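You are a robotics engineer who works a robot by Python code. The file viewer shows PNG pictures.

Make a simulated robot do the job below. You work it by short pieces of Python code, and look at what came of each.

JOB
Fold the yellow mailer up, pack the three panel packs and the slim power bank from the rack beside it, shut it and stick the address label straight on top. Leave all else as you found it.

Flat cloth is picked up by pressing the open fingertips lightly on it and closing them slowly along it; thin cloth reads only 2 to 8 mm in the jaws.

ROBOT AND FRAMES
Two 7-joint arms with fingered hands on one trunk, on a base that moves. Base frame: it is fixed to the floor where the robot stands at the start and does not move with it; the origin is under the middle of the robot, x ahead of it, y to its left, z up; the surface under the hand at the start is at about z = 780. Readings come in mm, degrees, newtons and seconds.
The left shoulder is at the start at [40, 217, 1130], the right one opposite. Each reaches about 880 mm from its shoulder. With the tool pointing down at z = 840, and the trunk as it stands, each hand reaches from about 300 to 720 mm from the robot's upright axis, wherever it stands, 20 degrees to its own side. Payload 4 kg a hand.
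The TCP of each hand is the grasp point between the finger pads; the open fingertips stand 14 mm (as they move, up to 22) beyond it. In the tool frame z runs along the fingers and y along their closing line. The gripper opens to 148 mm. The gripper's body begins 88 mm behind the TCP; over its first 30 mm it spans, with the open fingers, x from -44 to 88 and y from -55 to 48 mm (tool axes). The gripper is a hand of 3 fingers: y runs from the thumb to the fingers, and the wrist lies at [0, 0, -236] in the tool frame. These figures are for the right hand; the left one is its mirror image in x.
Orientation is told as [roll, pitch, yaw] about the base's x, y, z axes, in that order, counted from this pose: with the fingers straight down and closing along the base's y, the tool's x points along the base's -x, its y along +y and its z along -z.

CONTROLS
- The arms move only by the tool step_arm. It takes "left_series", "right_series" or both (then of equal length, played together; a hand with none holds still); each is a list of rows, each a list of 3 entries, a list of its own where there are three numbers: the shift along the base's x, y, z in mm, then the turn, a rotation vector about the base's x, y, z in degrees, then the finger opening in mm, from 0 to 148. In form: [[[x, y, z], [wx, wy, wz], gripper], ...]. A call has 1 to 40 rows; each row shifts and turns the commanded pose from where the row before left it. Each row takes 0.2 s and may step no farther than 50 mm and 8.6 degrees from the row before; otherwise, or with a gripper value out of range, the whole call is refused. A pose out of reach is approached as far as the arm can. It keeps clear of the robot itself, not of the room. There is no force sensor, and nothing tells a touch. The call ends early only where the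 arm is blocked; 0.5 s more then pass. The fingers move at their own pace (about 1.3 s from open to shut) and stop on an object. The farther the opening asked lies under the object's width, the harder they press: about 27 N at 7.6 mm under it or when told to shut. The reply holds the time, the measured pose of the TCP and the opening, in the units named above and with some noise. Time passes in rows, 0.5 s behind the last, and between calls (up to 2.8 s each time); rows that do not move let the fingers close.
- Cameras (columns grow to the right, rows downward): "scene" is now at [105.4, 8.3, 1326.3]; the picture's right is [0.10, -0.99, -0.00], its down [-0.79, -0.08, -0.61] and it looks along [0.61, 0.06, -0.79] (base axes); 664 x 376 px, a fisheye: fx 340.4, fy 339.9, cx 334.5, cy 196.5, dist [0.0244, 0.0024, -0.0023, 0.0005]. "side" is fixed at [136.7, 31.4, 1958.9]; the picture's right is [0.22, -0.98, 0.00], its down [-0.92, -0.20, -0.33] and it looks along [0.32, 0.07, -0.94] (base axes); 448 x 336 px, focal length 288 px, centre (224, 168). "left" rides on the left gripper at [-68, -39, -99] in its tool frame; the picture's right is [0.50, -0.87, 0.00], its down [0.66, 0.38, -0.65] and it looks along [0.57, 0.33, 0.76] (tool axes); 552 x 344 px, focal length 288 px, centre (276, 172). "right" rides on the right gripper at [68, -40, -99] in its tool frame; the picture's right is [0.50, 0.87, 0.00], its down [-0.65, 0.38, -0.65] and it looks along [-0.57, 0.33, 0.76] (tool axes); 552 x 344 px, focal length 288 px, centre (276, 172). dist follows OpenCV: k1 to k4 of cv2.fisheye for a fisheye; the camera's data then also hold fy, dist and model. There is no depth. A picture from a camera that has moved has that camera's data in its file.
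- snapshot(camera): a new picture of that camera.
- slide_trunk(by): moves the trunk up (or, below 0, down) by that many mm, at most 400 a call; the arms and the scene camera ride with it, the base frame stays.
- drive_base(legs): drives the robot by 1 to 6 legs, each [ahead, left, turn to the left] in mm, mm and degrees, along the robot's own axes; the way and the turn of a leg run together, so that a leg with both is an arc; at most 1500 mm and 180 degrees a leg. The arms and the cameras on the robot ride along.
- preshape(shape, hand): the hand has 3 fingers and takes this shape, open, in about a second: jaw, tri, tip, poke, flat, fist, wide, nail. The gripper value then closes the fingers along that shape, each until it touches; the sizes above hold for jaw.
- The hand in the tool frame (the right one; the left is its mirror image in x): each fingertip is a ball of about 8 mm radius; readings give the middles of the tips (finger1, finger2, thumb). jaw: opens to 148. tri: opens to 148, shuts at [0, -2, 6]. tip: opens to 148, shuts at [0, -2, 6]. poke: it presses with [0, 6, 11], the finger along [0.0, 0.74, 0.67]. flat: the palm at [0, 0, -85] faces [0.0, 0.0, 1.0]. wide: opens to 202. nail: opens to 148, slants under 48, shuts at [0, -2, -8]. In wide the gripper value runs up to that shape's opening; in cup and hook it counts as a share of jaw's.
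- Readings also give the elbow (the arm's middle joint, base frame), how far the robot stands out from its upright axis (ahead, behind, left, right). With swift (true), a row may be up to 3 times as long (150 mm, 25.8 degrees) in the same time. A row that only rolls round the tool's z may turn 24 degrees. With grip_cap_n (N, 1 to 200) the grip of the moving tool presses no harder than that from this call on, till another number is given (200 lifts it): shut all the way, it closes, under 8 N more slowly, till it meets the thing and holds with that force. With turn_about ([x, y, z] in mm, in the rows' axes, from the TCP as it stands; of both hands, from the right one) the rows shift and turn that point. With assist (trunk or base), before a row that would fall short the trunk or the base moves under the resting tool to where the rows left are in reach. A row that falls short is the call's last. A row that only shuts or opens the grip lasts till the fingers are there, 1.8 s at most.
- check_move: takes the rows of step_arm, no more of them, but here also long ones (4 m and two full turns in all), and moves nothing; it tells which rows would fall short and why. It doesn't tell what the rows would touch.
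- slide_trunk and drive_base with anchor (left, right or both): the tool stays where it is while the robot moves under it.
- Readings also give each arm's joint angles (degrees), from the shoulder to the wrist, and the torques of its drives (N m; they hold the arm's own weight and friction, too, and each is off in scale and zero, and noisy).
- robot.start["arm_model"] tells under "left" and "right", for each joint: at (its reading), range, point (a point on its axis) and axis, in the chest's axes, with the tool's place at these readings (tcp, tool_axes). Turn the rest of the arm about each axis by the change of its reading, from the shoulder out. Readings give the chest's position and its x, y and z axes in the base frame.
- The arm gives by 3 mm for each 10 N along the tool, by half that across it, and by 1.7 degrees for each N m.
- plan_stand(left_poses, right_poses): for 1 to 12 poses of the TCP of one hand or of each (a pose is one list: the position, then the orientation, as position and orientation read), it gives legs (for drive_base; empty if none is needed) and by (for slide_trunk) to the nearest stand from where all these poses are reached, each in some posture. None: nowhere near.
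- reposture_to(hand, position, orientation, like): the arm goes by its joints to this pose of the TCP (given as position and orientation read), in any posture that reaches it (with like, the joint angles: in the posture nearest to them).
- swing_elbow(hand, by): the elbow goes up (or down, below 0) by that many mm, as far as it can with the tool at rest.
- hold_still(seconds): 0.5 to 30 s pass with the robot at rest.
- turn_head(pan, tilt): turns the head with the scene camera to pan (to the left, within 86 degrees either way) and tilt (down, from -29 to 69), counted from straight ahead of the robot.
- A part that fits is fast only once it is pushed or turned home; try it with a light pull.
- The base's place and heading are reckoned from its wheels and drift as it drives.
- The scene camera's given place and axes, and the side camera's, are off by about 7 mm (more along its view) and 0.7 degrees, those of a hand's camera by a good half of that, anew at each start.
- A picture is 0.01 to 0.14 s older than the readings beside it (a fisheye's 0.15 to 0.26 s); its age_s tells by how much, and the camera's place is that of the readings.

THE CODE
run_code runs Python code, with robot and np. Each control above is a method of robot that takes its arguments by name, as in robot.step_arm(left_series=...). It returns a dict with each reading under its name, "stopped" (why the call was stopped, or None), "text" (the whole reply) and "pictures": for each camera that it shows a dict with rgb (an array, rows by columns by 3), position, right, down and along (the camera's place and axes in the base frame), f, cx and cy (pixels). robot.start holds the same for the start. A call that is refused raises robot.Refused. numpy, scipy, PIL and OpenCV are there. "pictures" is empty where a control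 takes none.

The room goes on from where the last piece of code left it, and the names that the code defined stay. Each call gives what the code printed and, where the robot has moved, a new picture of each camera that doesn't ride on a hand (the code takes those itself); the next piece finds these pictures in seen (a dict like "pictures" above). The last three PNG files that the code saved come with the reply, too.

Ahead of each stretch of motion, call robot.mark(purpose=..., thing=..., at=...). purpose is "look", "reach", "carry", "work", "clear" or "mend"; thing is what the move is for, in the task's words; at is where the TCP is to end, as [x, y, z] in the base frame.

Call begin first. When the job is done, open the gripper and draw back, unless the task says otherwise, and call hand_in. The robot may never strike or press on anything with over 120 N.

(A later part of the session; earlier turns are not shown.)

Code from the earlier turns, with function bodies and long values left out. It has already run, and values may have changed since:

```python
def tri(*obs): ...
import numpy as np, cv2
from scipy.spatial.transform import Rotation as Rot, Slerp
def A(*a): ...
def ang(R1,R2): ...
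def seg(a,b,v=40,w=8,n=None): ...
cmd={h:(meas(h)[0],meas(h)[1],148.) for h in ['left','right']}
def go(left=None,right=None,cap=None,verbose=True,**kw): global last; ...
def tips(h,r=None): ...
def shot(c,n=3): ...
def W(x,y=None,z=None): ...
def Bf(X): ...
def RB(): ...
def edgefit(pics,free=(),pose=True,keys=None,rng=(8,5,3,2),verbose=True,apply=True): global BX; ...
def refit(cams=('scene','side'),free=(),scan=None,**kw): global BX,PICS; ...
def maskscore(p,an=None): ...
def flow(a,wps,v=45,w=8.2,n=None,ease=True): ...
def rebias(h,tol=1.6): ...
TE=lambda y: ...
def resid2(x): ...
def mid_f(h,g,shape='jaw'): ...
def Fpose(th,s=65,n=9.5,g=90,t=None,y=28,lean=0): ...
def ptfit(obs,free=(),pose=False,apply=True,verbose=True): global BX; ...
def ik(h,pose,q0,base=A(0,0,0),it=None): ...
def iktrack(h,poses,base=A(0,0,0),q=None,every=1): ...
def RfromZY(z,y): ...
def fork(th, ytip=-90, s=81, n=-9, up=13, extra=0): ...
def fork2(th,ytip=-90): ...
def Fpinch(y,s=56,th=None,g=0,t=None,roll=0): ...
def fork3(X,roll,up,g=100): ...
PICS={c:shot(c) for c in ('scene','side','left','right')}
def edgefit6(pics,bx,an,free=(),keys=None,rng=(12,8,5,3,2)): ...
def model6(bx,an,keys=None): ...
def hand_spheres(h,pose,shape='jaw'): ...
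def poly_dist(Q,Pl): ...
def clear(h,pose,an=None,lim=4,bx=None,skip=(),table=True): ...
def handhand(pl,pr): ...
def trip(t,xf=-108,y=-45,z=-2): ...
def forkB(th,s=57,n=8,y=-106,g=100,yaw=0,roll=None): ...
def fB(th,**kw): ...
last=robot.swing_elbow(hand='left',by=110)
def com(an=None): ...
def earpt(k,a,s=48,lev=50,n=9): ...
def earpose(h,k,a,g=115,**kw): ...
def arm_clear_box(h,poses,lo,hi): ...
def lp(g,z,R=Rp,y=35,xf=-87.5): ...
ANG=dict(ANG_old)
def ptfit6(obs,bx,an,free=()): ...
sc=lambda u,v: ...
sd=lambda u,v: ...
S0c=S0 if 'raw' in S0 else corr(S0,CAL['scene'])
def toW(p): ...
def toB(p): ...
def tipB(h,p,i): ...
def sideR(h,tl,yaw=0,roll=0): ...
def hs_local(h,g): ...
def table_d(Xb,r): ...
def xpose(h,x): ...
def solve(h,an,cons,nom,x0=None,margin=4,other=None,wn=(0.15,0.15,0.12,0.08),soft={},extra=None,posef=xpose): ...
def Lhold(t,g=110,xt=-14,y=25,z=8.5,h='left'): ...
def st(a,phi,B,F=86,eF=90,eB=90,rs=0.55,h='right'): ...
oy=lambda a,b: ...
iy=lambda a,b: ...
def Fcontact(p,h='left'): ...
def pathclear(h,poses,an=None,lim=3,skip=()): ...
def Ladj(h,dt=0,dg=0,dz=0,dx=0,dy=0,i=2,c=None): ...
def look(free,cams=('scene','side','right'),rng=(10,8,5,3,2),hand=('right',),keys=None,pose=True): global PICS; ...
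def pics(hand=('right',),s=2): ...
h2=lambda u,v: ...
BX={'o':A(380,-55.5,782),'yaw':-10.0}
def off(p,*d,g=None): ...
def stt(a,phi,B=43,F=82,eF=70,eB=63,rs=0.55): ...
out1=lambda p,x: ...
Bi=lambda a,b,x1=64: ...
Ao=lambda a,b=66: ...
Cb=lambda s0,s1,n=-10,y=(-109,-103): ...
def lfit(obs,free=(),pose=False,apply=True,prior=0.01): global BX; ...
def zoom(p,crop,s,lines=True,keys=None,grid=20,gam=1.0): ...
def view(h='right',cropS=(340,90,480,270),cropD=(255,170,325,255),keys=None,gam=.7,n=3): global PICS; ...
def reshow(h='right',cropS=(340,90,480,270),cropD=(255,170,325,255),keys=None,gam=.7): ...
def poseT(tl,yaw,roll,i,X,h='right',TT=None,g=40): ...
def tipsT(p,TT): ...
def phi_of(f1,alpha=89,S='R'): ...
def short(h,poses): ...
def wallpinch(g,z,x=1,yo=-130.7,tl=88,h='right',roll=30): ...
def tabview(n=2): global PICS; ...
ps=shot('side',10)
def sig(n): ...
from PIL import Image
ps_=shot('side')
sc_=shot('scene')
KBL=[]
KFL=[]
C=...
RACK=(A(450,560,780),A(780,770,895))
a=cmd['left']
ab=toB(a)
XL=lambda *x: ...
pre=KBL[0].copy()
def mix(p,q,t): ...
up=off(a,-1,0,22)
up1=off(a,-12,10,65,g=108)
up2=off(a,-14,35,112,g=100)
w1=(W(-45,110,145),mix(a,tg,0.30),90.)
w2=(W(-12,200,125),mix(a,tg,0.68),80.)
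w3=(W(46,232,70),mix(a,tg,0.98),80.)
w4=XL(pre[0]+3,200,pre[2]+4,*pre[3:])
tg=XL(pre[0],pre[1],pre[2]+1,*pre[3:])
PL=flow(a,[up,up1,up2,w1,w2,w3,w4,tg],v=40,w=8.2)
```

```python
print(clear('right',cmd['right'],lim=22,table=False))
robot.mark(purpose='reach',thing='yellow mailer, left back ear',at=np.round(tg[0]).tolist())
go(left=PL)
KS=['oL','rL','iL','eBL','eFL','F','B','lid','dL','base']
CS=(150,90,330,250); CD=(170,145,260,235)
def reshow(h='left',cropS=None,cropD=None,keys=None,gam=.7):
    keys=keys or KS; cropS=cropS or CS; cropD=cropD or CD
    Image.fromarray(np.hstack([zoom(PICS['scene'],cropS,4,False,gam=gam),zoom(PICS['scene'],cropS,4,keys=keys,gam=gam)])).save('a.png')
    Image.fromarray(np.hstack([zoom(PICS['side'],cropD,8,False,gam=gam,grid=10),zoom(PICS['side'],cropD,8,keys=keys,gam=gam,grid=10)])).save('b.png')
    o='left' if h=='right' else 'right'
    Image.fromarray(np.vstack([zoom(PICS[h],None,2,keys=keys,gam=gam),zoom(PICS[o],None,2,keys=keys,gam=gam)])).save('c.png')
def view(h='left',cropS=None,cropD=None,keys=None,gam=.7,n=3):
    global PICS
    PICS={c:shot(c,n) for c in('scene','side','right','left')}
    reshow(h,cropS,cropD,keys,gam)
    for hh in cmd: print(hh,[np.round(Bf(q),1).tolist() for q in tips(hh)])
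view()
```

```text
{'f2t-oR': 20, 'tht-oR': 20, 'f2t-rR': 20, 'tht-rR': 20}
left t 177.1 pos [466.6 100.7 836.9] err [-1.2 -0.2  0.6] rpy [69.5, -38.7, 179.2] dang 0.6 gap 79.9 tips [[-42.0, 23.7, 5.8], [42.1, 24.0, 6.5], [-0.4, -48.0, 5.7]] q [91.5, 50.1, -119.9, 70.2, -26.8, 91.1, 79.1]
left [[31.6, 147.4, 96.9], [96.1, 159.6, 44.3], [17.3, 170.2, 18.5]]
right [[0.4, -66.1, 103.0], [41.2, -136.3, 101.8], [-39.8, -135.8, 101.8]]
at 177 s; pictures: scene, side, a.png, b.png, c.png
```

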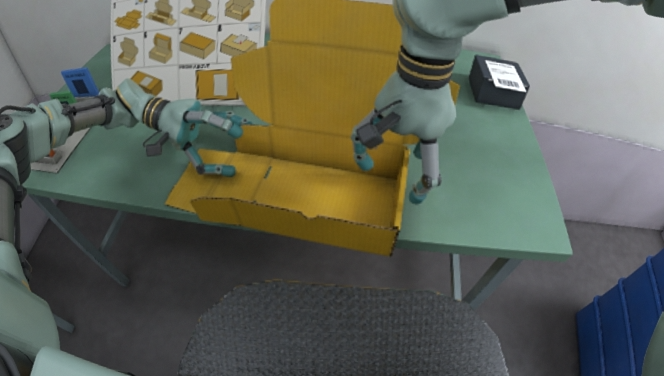

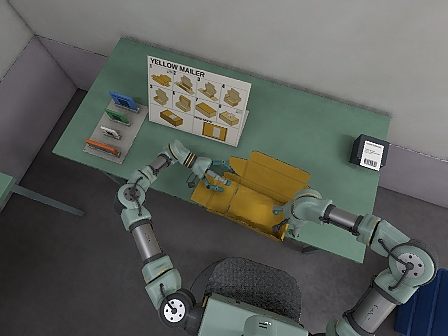

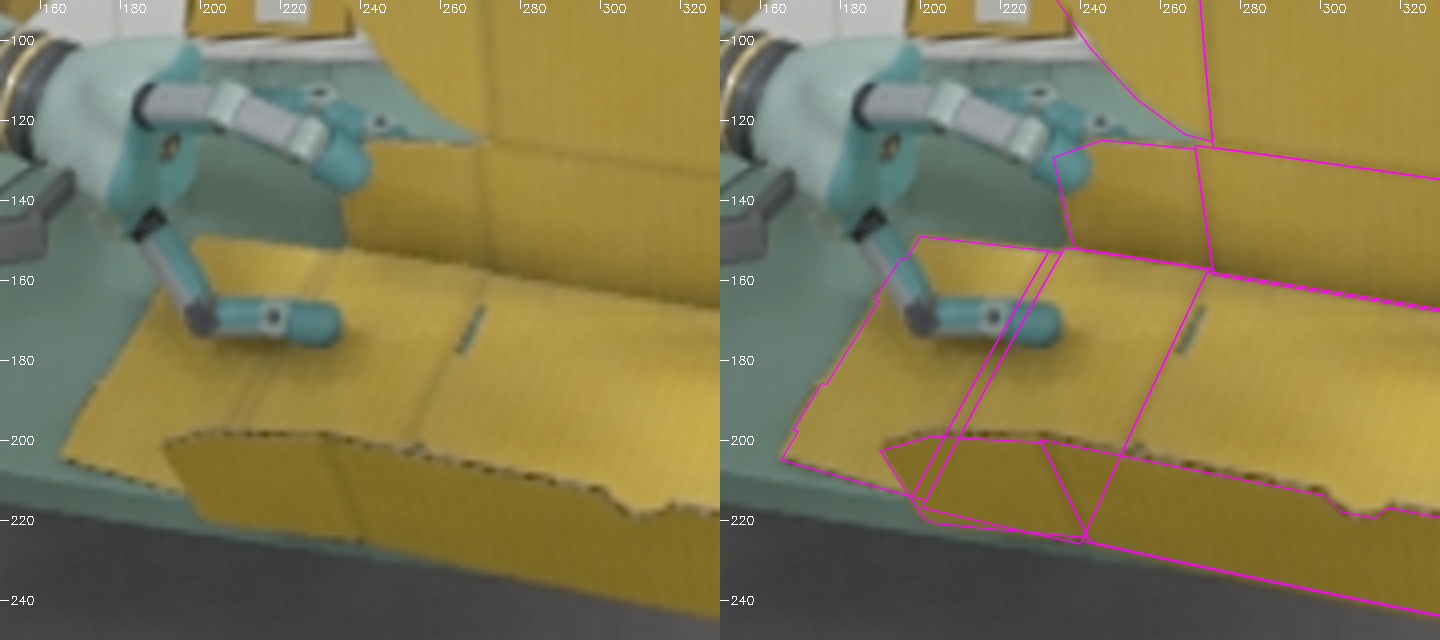

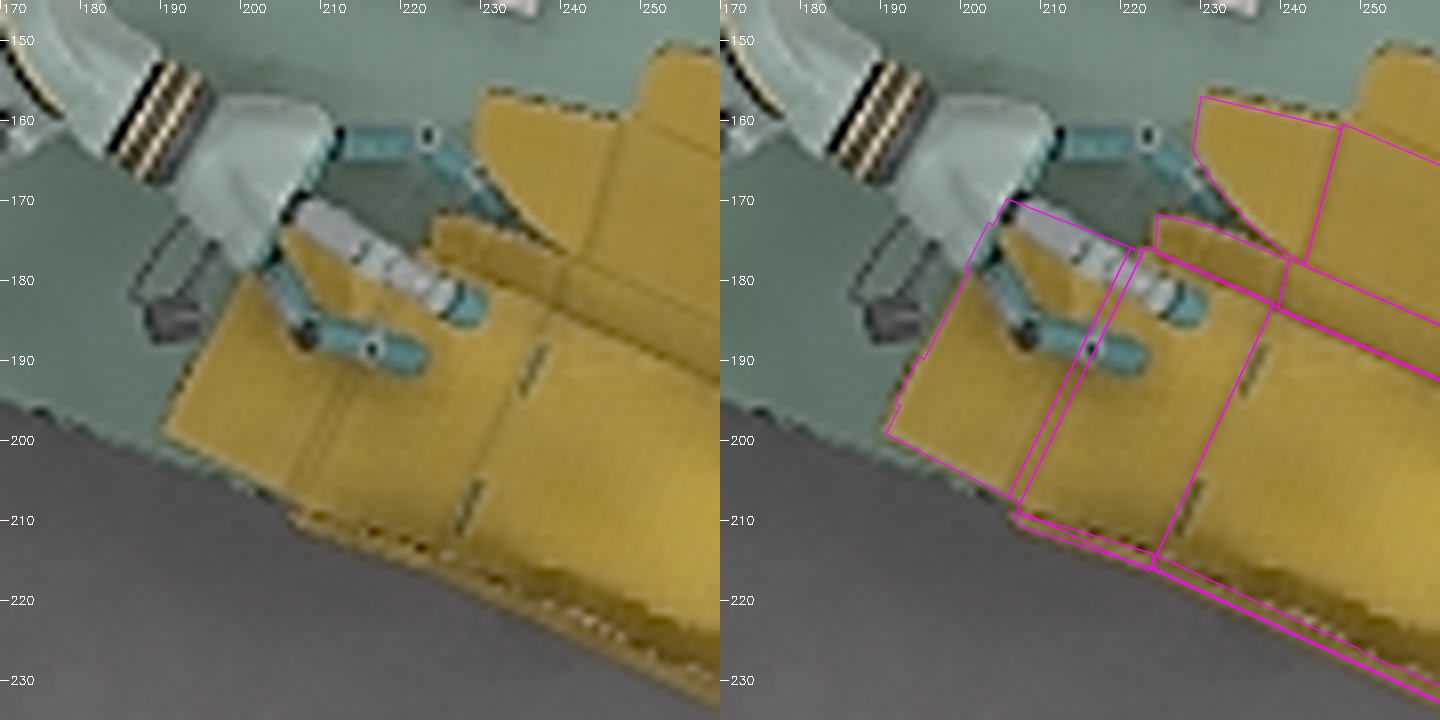

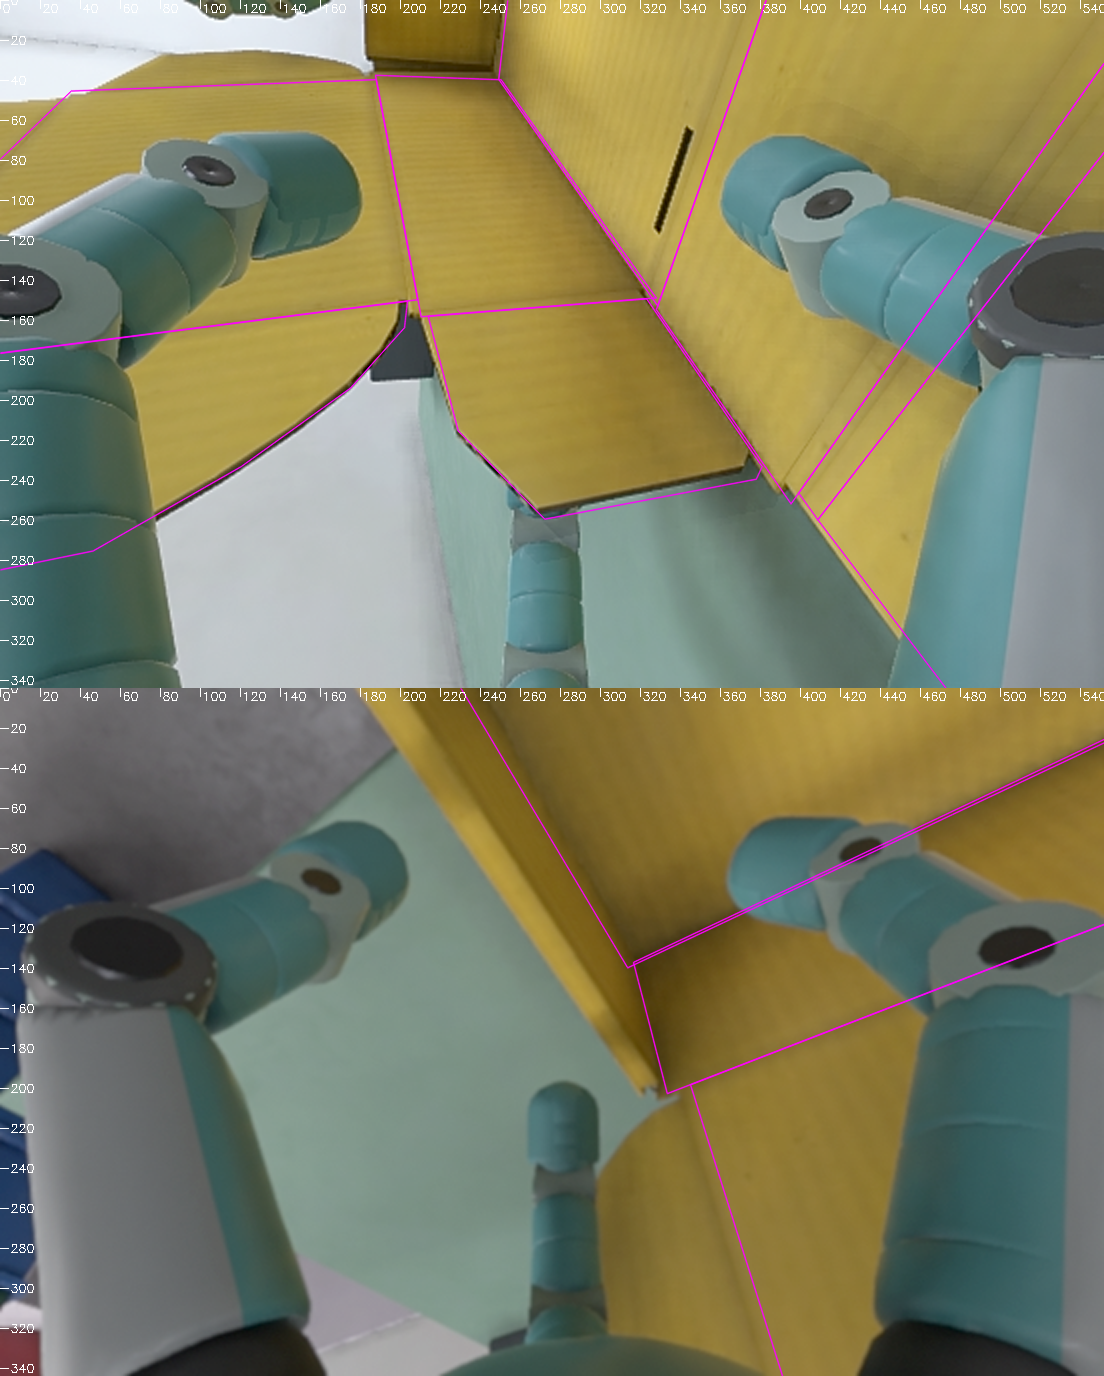

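```python
a=cmd['left']; b=off(a,-33,1,0)
robot.mark(purpose='work',thing='yellow mailer',at=np.round(b[0]).tolist())
go(left=seg(a,b,n=5))
PICS={c:shot(c,3) for c in('scene','side','right','left')}
BX0=dict(BX)
BX=dict(BX); BX['o']=BX0['o']+RB()@A(-9,0,0); BX['yaw']=BX0['yaw']+6
edgefit([PICS['scene'],PICS['side']],free=('eBL',),rng=(10,8,5,3,2))
reshow(); print([np.round(Bf(q),1).tolist() for q in tips('left')],[np.round(Bf(q),1).tolist() for q in tips('right')])
for y in (-121,-60,0,121,200,262,276):
    Xw=W(0,y,0); print(y,round((TE(Xw[1])-Xw[0])*0.994,1))
```

```text
left t 178.4 pos [435.6 110.2 837.8] err [-0.1  1.3  1.5] rpy [69.4, -38.7, 179.3] dang 0.7 gap 80.3 tips [[-42.0, 23.7, 5.8], [42.1, 24.0, 6.5], [-0.4, -48.0, 5.7]] q [92.9, 55.5, -120.4, 79.2, -27.0, 86.1, 81.2]
fit [372. -52. 782.] -7.01 {'eBL': np.float64(-3.2)} n [213, 236] med 0.73
[[24.7, 152.9, 97.8], [90.1, 159.3, 45.2], [12.5, 177.0, 19.4]] [[6.3, -62.3, 103.0], [40.7, -135.9, 102.0], [-39.9, -128.2, 101.9]]
-121 -42.7
-60 -43.4
0 -44.0
121 -45.3
200 -46.2
262 -46.9
276 -47.0
at 179 s; pictures: scene, side, a.png, b.png, c.png
```

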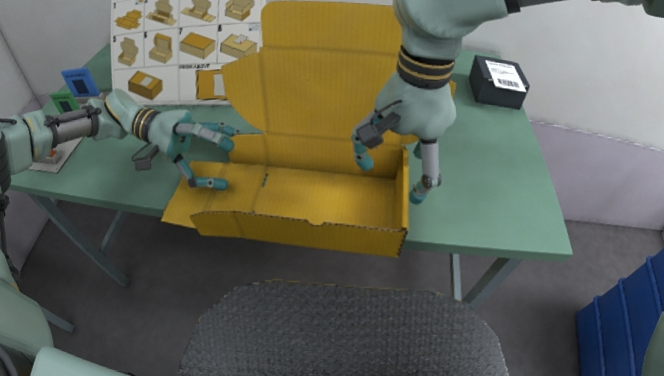

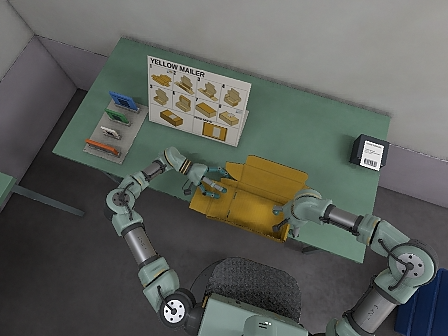

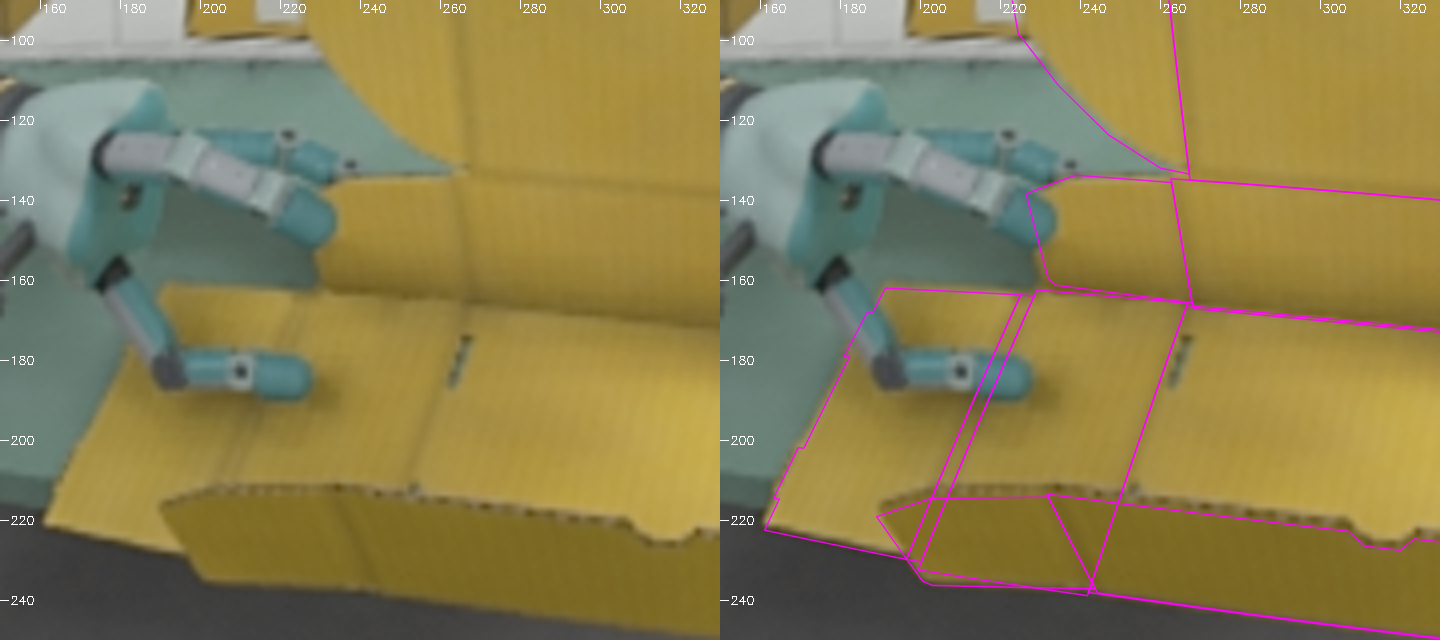

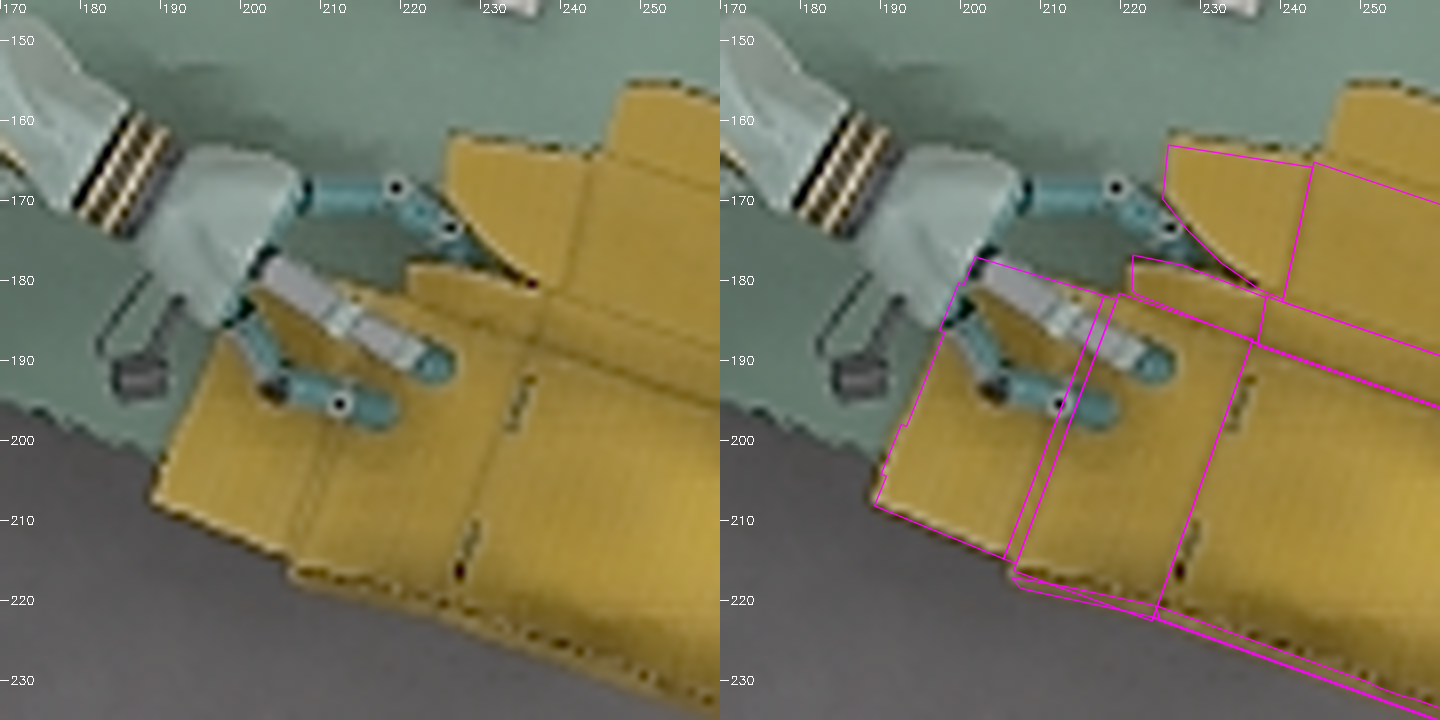

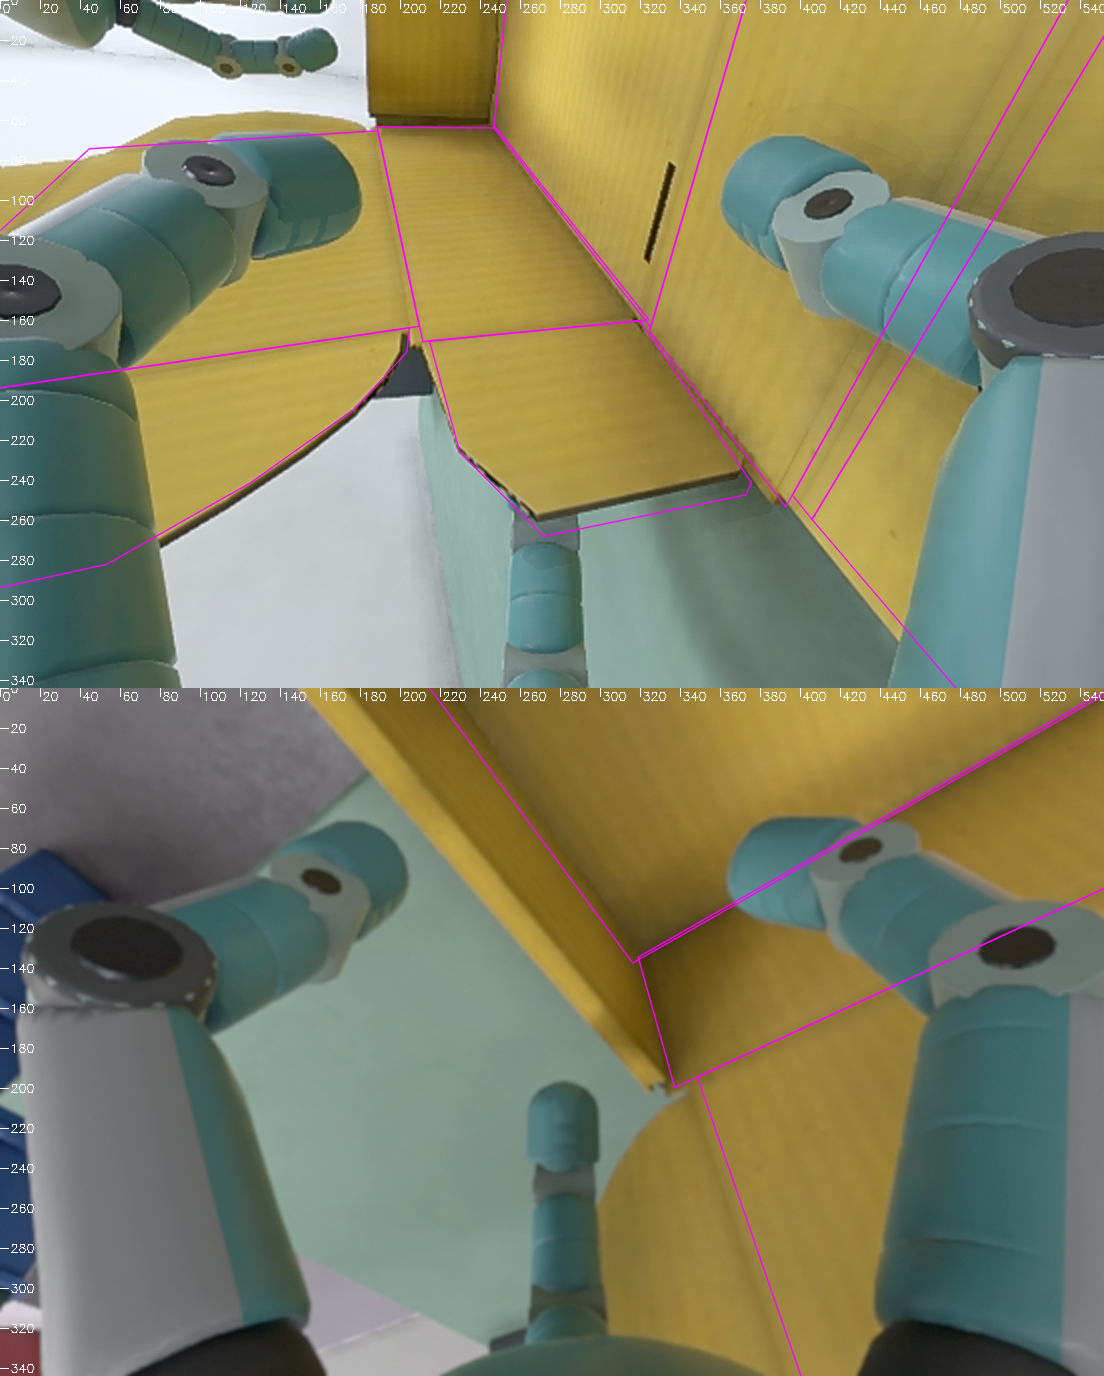

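```python
BX['o']=BX['o']+RB()@A(1,-1.5,0); ANG['eBL']=0
Rv=sideR('right',90,0,30)
a=cmd['right']; print(ang(a[1],toW((A(0,0,0),Rv,78))[1]))
pv=lambda x,y,z: toW((A(x,y,z),Rv,78.))
PR=flow(a,[pv(4,-68,104),pv(5,-48,75),pv(5,-46,24)],v=32)+seg(pv(5,-46,24),pv(5,-46,6),n=3)
print(len(PR),short('right',PR),pathclear('right',PR[:-2],lim=10))
print([np.round(q).astype(int).tolist() for q,e,pts in iktrack('right',PR)][::3])
```

```text
5.231130321318737
7 every row is in reach {3: {'f1t-base': 9, 'f2t-base': 9, 'tht-base': 9}, 4: {'f1t-base': 3, 'f2t-base': 3, 'tht-base': 3, 'table': 5}}
[[127, 12, -122, 106, 143, -72, 69], [118, 5, -125, 104, 132, -64, 72], [117, 5, -126, 104, 129, -62, 73]]
at 179 s; pictures: scene, side
```

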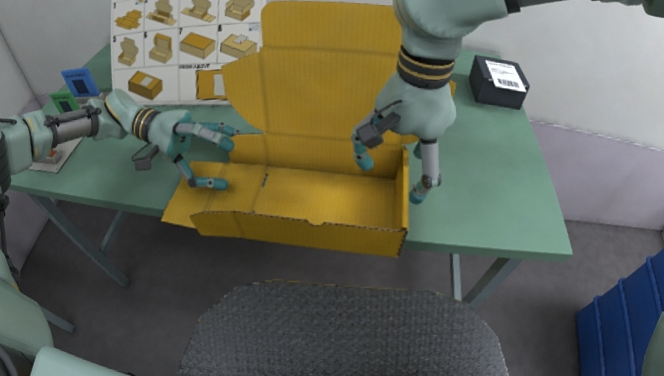

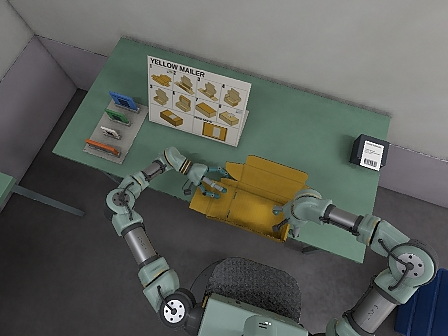

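```python
PR=flow(a,[pv(4,-68,104),pv(5,-48,75),pv(5,-46,24)],v=27)+seg(pv(5,-46,24),pv(5,-46,6),n=3)
tq0=np.array(last['right_torques']) if 'right_torques' in last else None
robot.mark(purpose='work',thing='yellow mailer, hold the floor down',at=np.round(PR[-1][0]).tolist())
go(right=PR)
print([k for k in last.keys()])
view()
```

```text
right t 180.7 pos [ 375.2 -101.7  795.9] err [ 3.  -1.8  7.9] rpy [0.4, 0.0, -67.1] dang 0.4 gap 78.3 tips [[40.9, 23.5, 4.4], [-41.4, 22.4, 4.8], [-0.4, -47.5, 4.7]] q [117.6, 5.5, -125.6, 104.9, 130.0, -63.3, 73.3]
['stopped', 'text', 'time_s', 'left_position', 'left_orientation', 'left_finger_gap', 'left_shape', 'left_fingertips', 'left_joint angles', 'left_joint torques', 'left_elbow', 'right_position', 'right_orientation', 'right_finger_gap', 'right_shape', 'right_fingertips', 'right_joint angles', 'right_joint torques', 'right_elbow', "right joints allow a turn about the tool's z of", 'trunk travel left (down, up)', 'robot x, y, heading', 'stands out', 'chest position', 'chest axes', 'head pan, tilt', 'pictures']
left [[23.2, 154.1, 98.3], [88.6, 160.3, 45.8], [11.2, 178.2, 19.9]]
right [[8.2, -0.2, 9.7], [48.3, -72.1, 9.3], [-32.7, -71.4, 8.9]]
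at 181 s; pictures: scene, side, a.png, b.png, c.png
```

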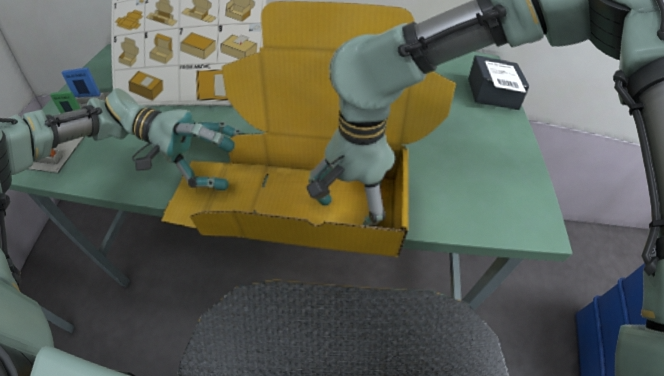

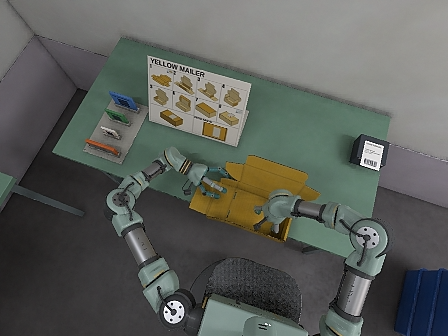

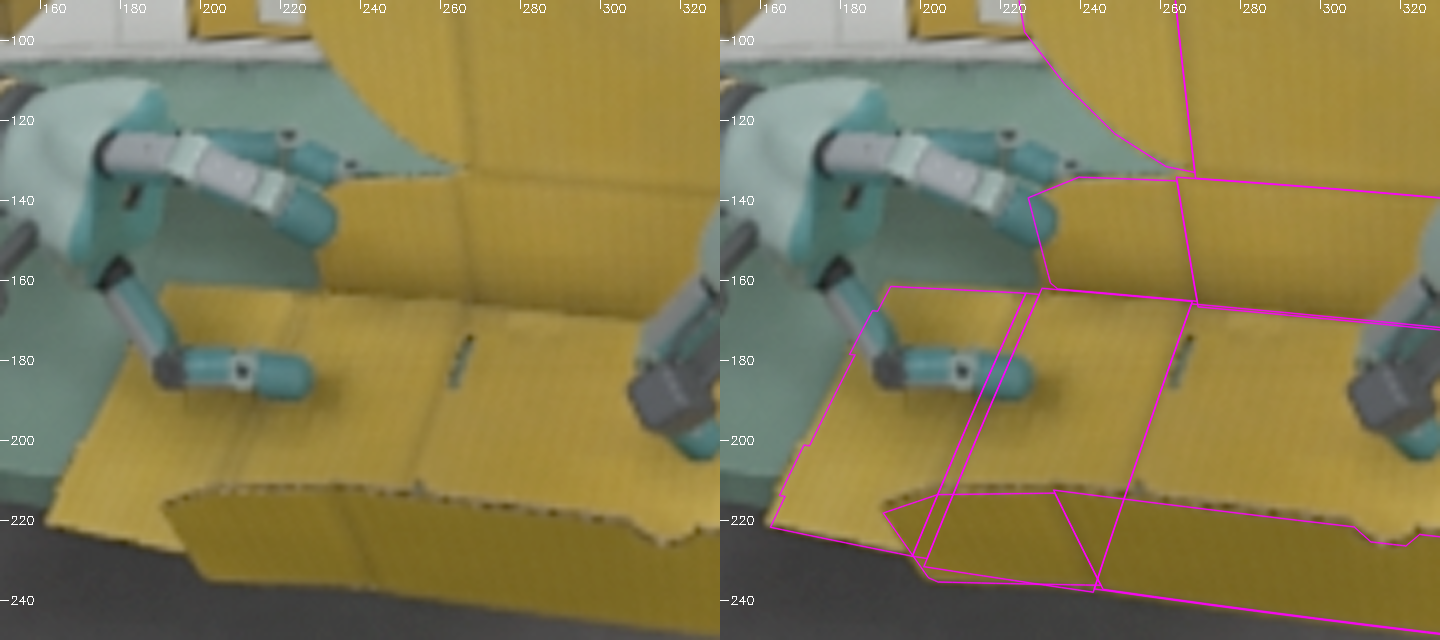

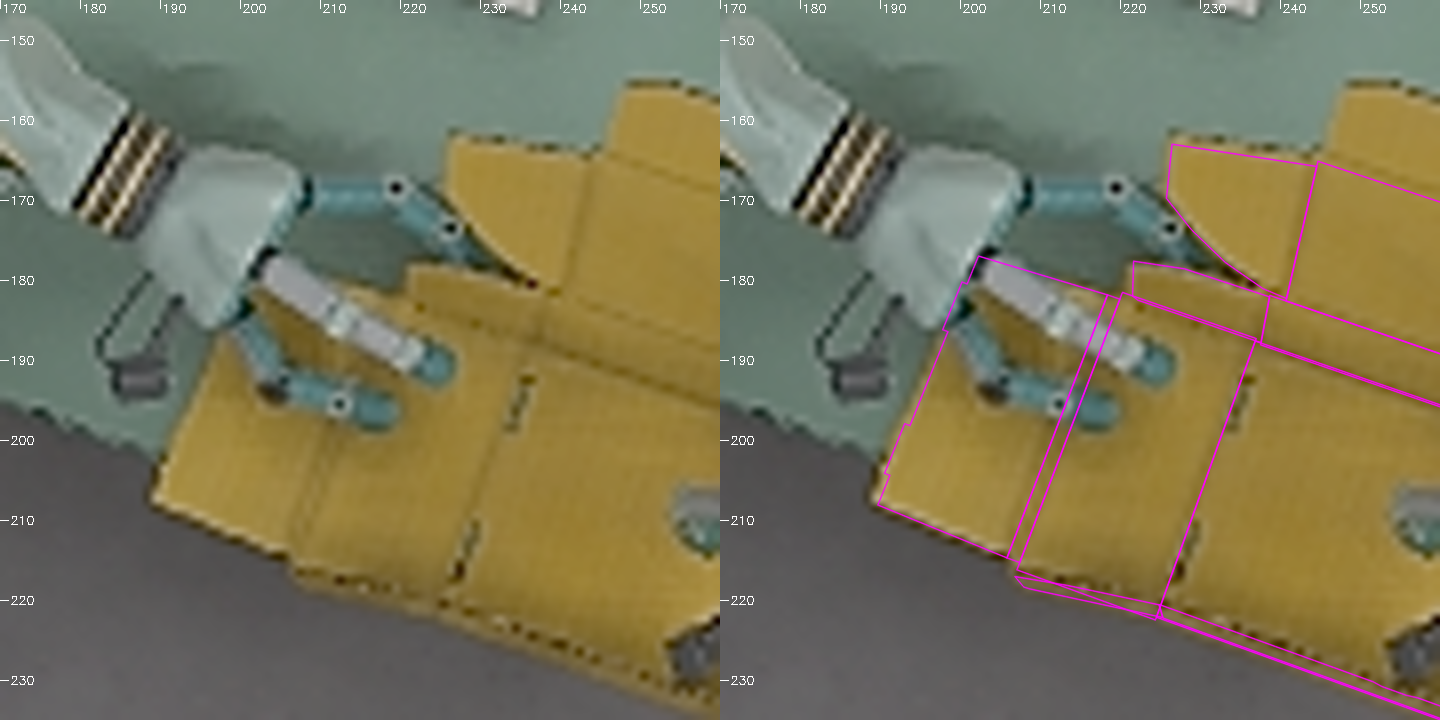

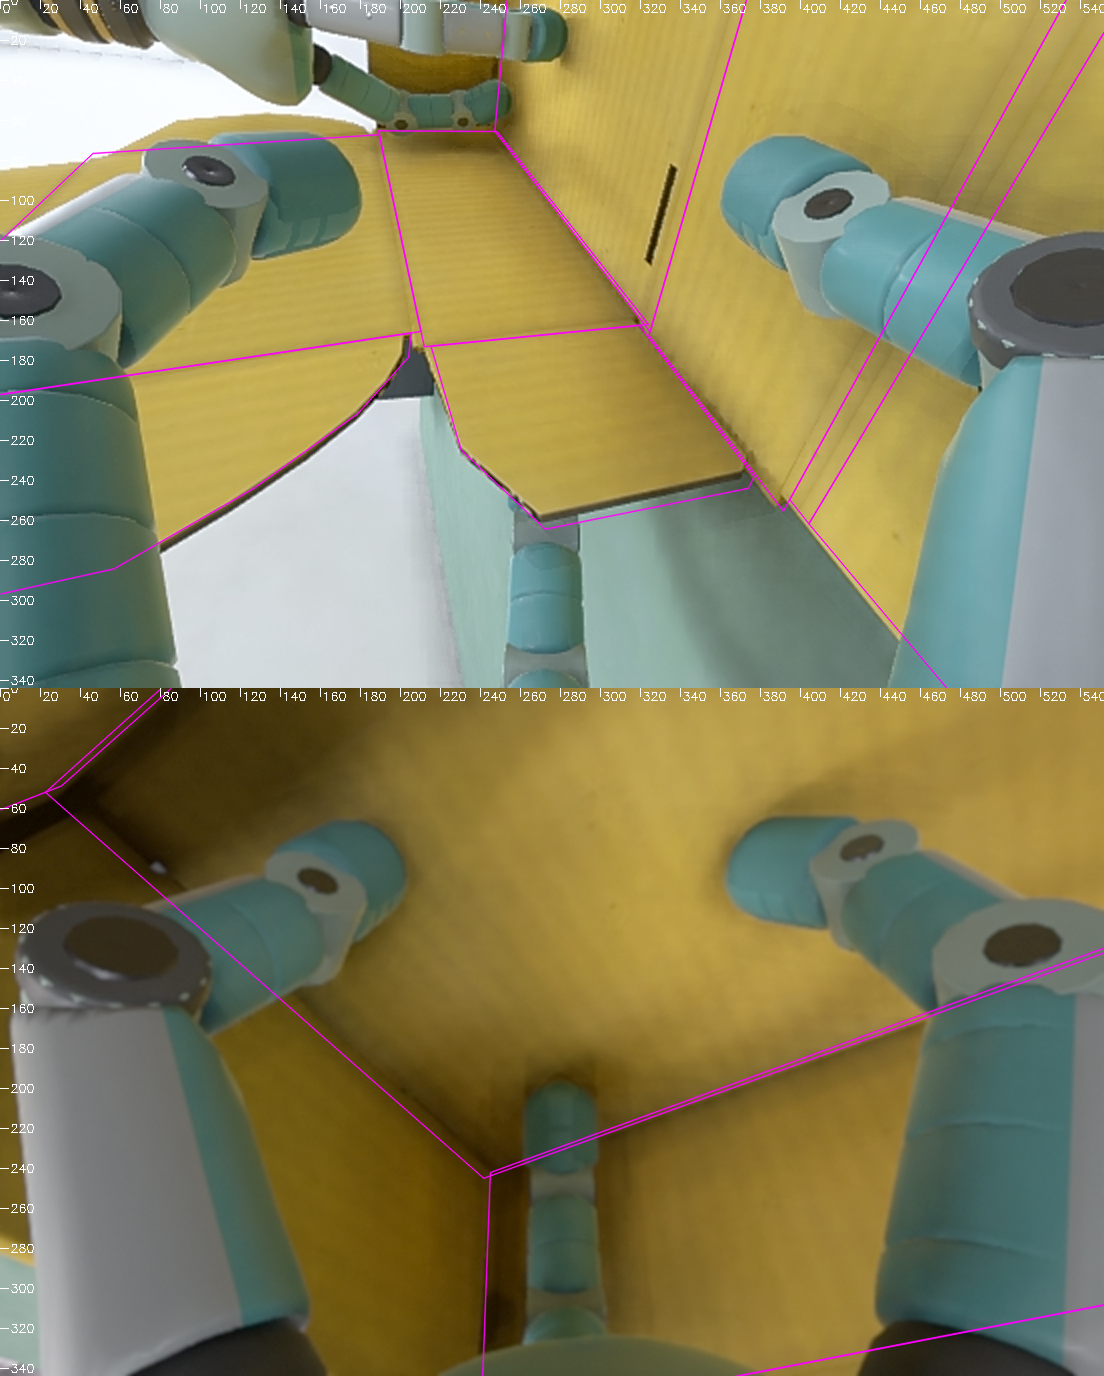

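```python
a=cmd['left']; K=[k.copy() for k in KBL[1:]]
for k in K: k[6]=80; k[2]-=1
P=flow(a,[XL(*k) for k in K],v=14,w=5)
print(len(P))
qL0=np.array(last['left_joint torques'])
robot.mark(purpose='work',thing='yellow mailer, left back ear',at=np.round(P[-1][0]).tolist())
go(left=P)
ANG['eBL']=141
view()
```

```text
7
left t 183.5 pos [385.6  53.2 837.4] err [-1.   2.1  0.3] rpy [69.8, -38.3, 175.0] dang 0.6 gap 80.3 tips [[-42.0, 23.7, 5.8], [42.1, 24.0, 6.5], [-0.4, -48.0, 5.7]] q [93.6, 55.1, -120.7, 93.1, -23.6, 73.1, 86.2]
left [[-20.3, 93.3, 97.3], [45.7, 94.8, 45.2], [-30.2, 117.8, 18.8]]
right [[6.8, -1.3, 10.5], [47.1, -71.8, 11.0], [-34.5, -70.9, 11.2]]
at 184 s; pictures: scene, side, a.png, b.png, c.png
```

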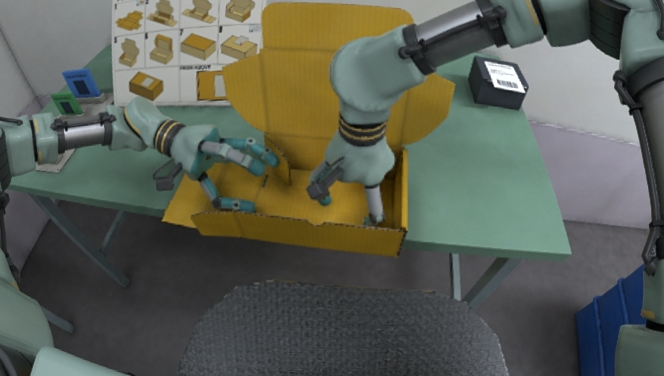

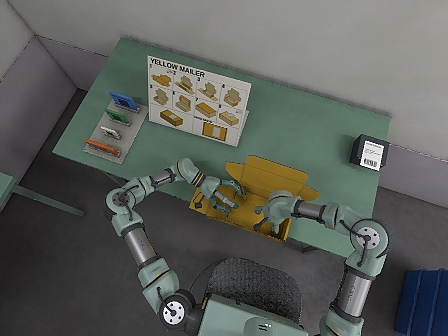

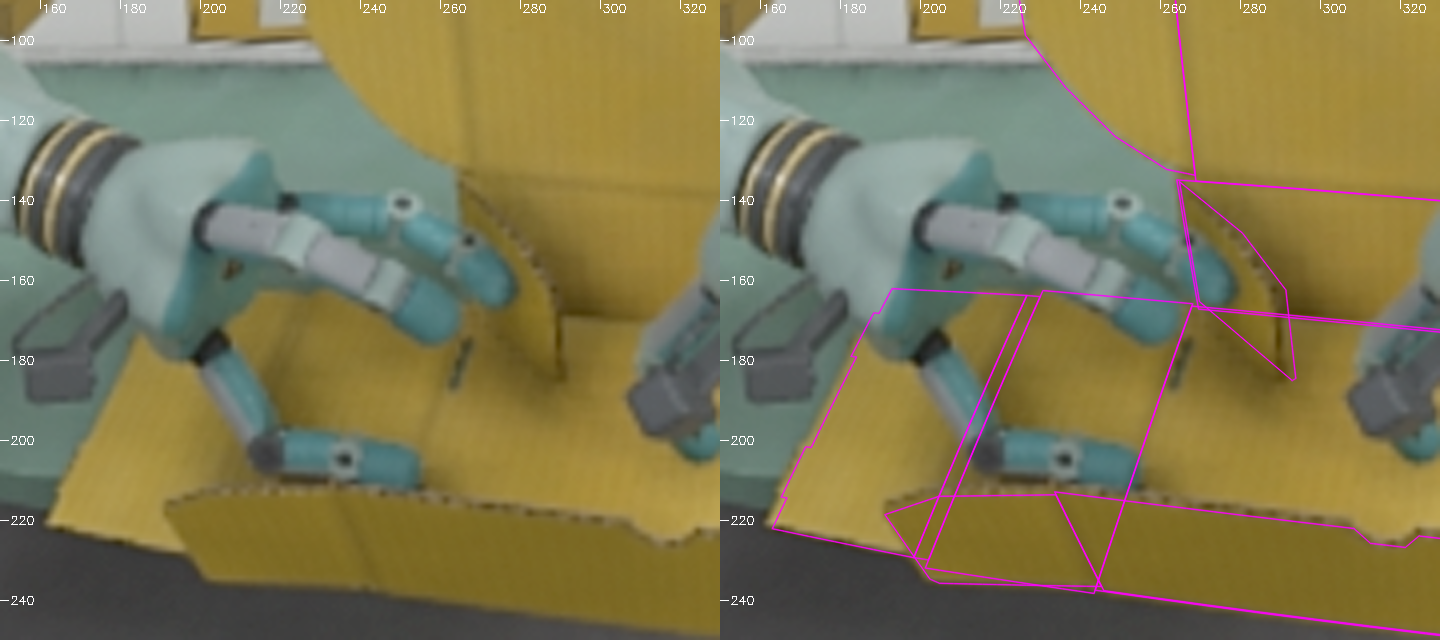

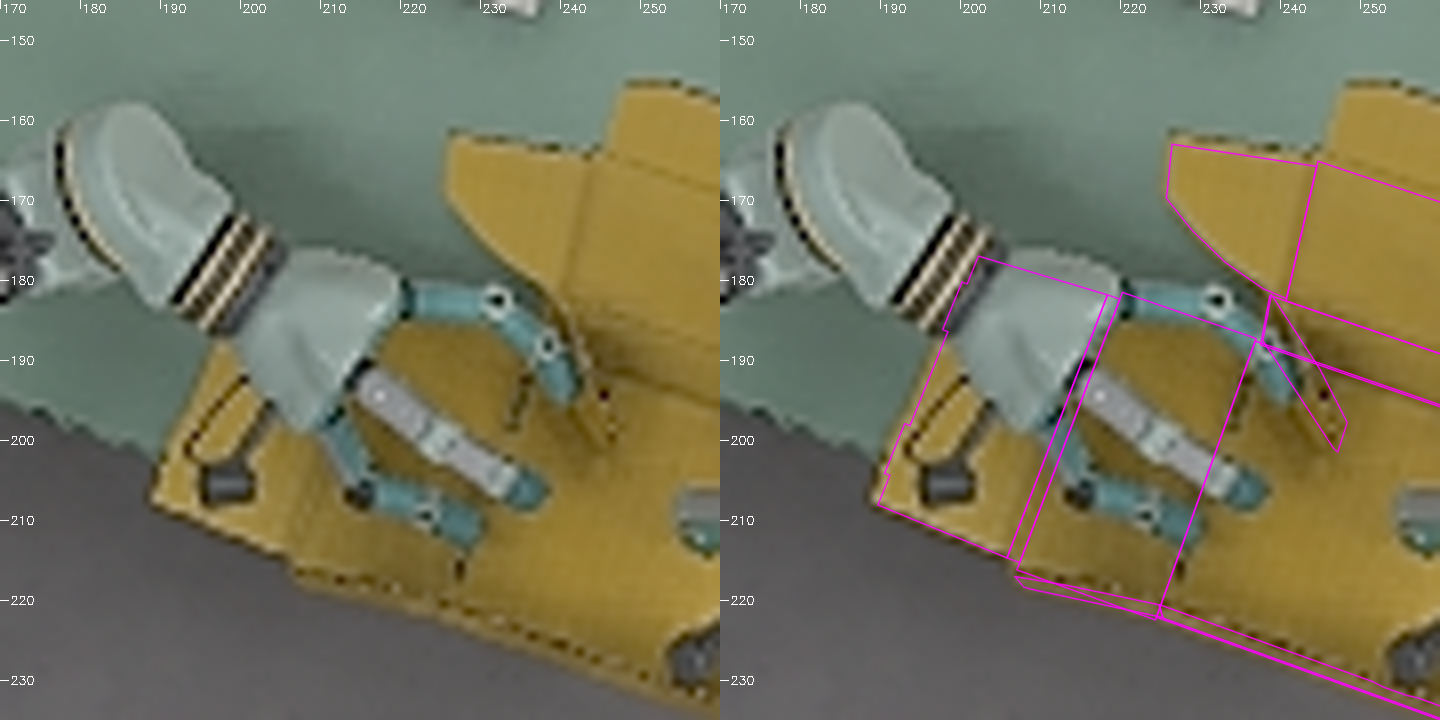

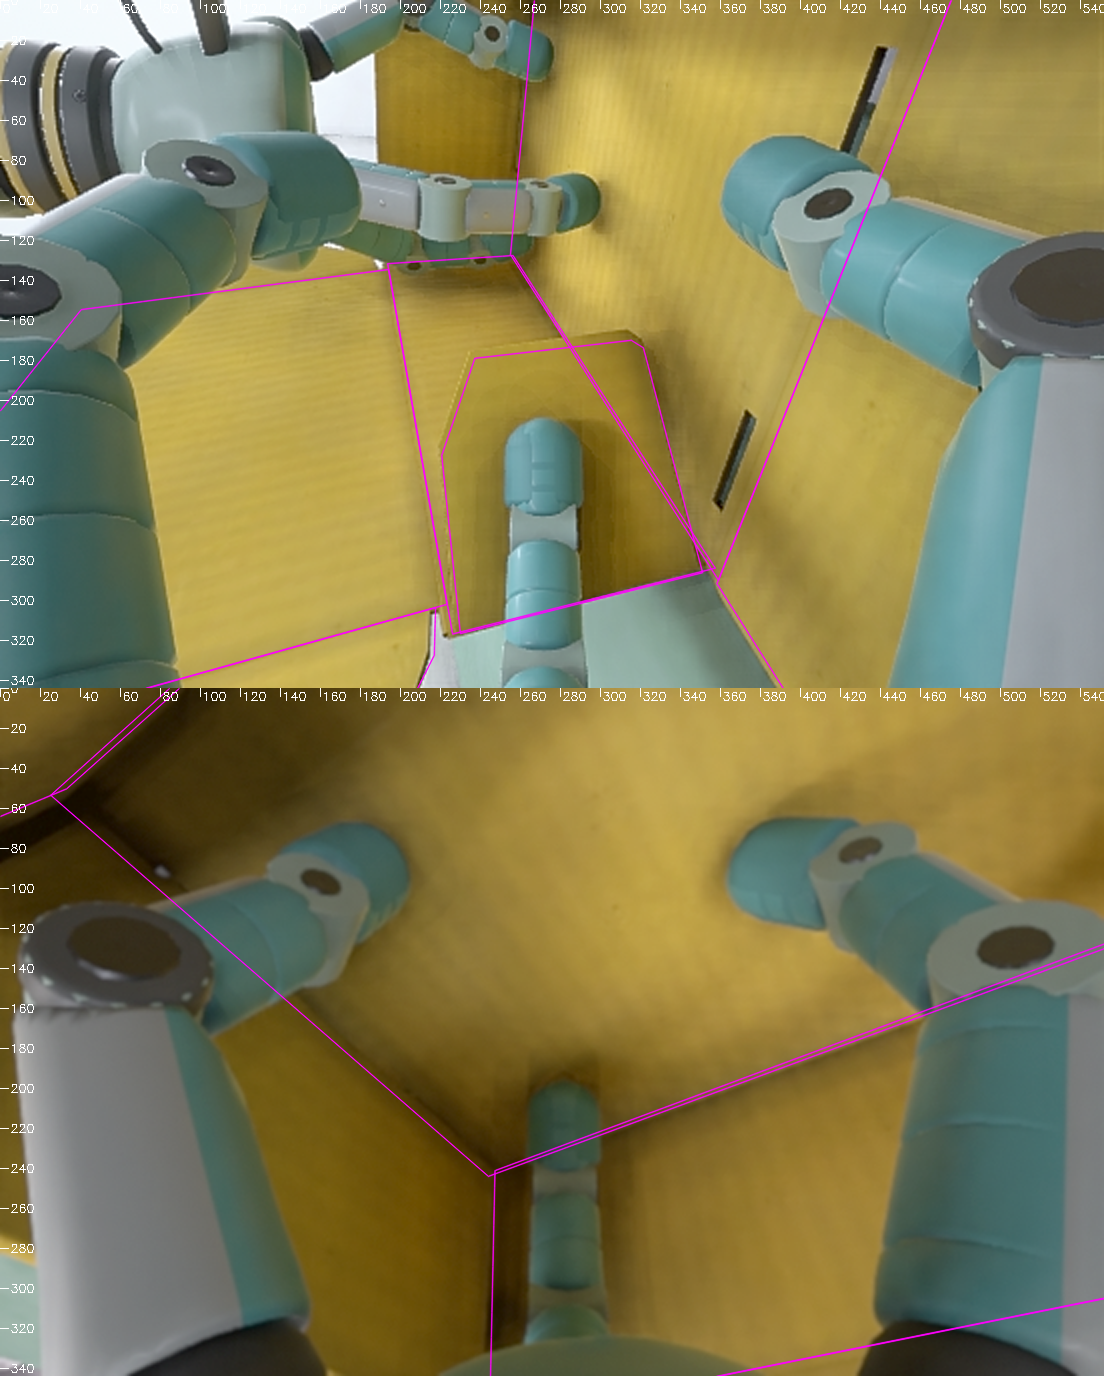

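```python
KFL=[];x0=None
for e,s,nom in ((-8,(50,56),(16,2,-5,80)),(30,(42,50),(16,6,-8,80)),(60,(38,46),(16,9,-13,80)),(90,(36,44),(16,9,-18,80)),(120,(36,44),(16,9,-20,80)),(142,(38,46),(16,9,-20,80))):
    x0=solve('left',{'eBL':70,'eFL':e},[(2,'eFL',(-124,-116),(118+s[0],118+s[1]),-10)],A(*nom),x0=x0,margin=7,wn=(.15,.15,.12,1))
    KFL.append(x0)
a=cmd['left']; b=off(a,2,-4,0)
k0=KFL[0]
R1=[XL(-3,140,57,16,10,9,80),XL(-14,190,66,16,7,5,80),XL(-45,212,76,16,4,0,80),XL(k0[0]-12,203,k0[2],16,k0[4],k0[5],80),XL(k0[0]-8,k0[1]+2,*k0[2:6],80)]
P1=flow(b,R1,v=30,w=6)
print(len(P1),short('left',[b]+P1)); print(pathclear('left',P1,{'eBL':70},lim=8))
for p in P1: print([np.round(tipB('left',toB(p),i)).astype(int).tolist() for i in range(3)])
```

```text
{'eFL': -8, 'eBL': 70} x [-75, 168, 85, 16, -5, -3, 80] tips [[-100, 149, 122], [-26, 165, 86], [-97, 171, 42]] cost 1 {'tht-eFL': -1, 'thm-eFL': 1} tab 58
{'eFL': 30, 'eBL': 70} x [-49, 153, 87, 16, 6, -9, 80] tips [[-81, 140, 122], [-2, 140, 92], [-66, 161, 42]] cost 0 {'tht-eFL': 0} tab 39
{'eFL': 60, 'eBL': 70} x [-39, 136, 88, 16, 9, -13, 80] tips [[-74, 126, 120], [6, 120, 97], [-52, 145, 41]] cost 0 {'tht-eFL': 0} tab 34
{'eFL': 90, 'eBL': 70} x [-35, 119, 88, 16, 9, -18, 80] tips [[-73, 110, 117], [9, 102, 101], [-44, 127, 41]] cost 0 {'tht-eFL': 0} tab 34
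{'eFL': 120, 'eBL': 70} x [-37, 100, 88, 16, 9, -20, 80] tips [[-76, 91, 117], [7, 82, 103], [-44, 108, 41]] cost 0 {'tht-eFL': 0} tab 34
{'eFL': 142, 'eBL': 70} x [-42, 85, 88, 16, 9, -20, 80] tips [[-81, 77, 116], [2, 68, 102], [-49, 94, 40]] cost 0 {'tht-eFL': 0} tab 33
8 every row is in reach
{0: {'f2t-eBL': -10, 'f2m-eBL': -3}, 1: {'f2t-eBL': 0}, 7: {'tht-eFL': 7}}
[[-21, 113, 98], [45, 116, 47], [-30, 138, 18]]
[[-26, 139, 100], [41, 143, 51], [-34, 164, 20]]
[[-33, 165, 104], [36, 169, 57], [-39, 189, 24]]
[[-47, 187, 110], [24, 192, 66], [-49, 210, 29]]
[[-72, 196, 115], [1, 203, 75], [-71, 219, 34]]
[[-98, 190, 120], [-24, 202, 82], [-96, 213, 39]]
[[-111, 177, 122], [-37, 194, 86], [-108, 200, 42]]
[[-108, 151, 122], [-34, 167, 86], [-105, 174, 42]]
at 184 s; pictures: scene, side
```

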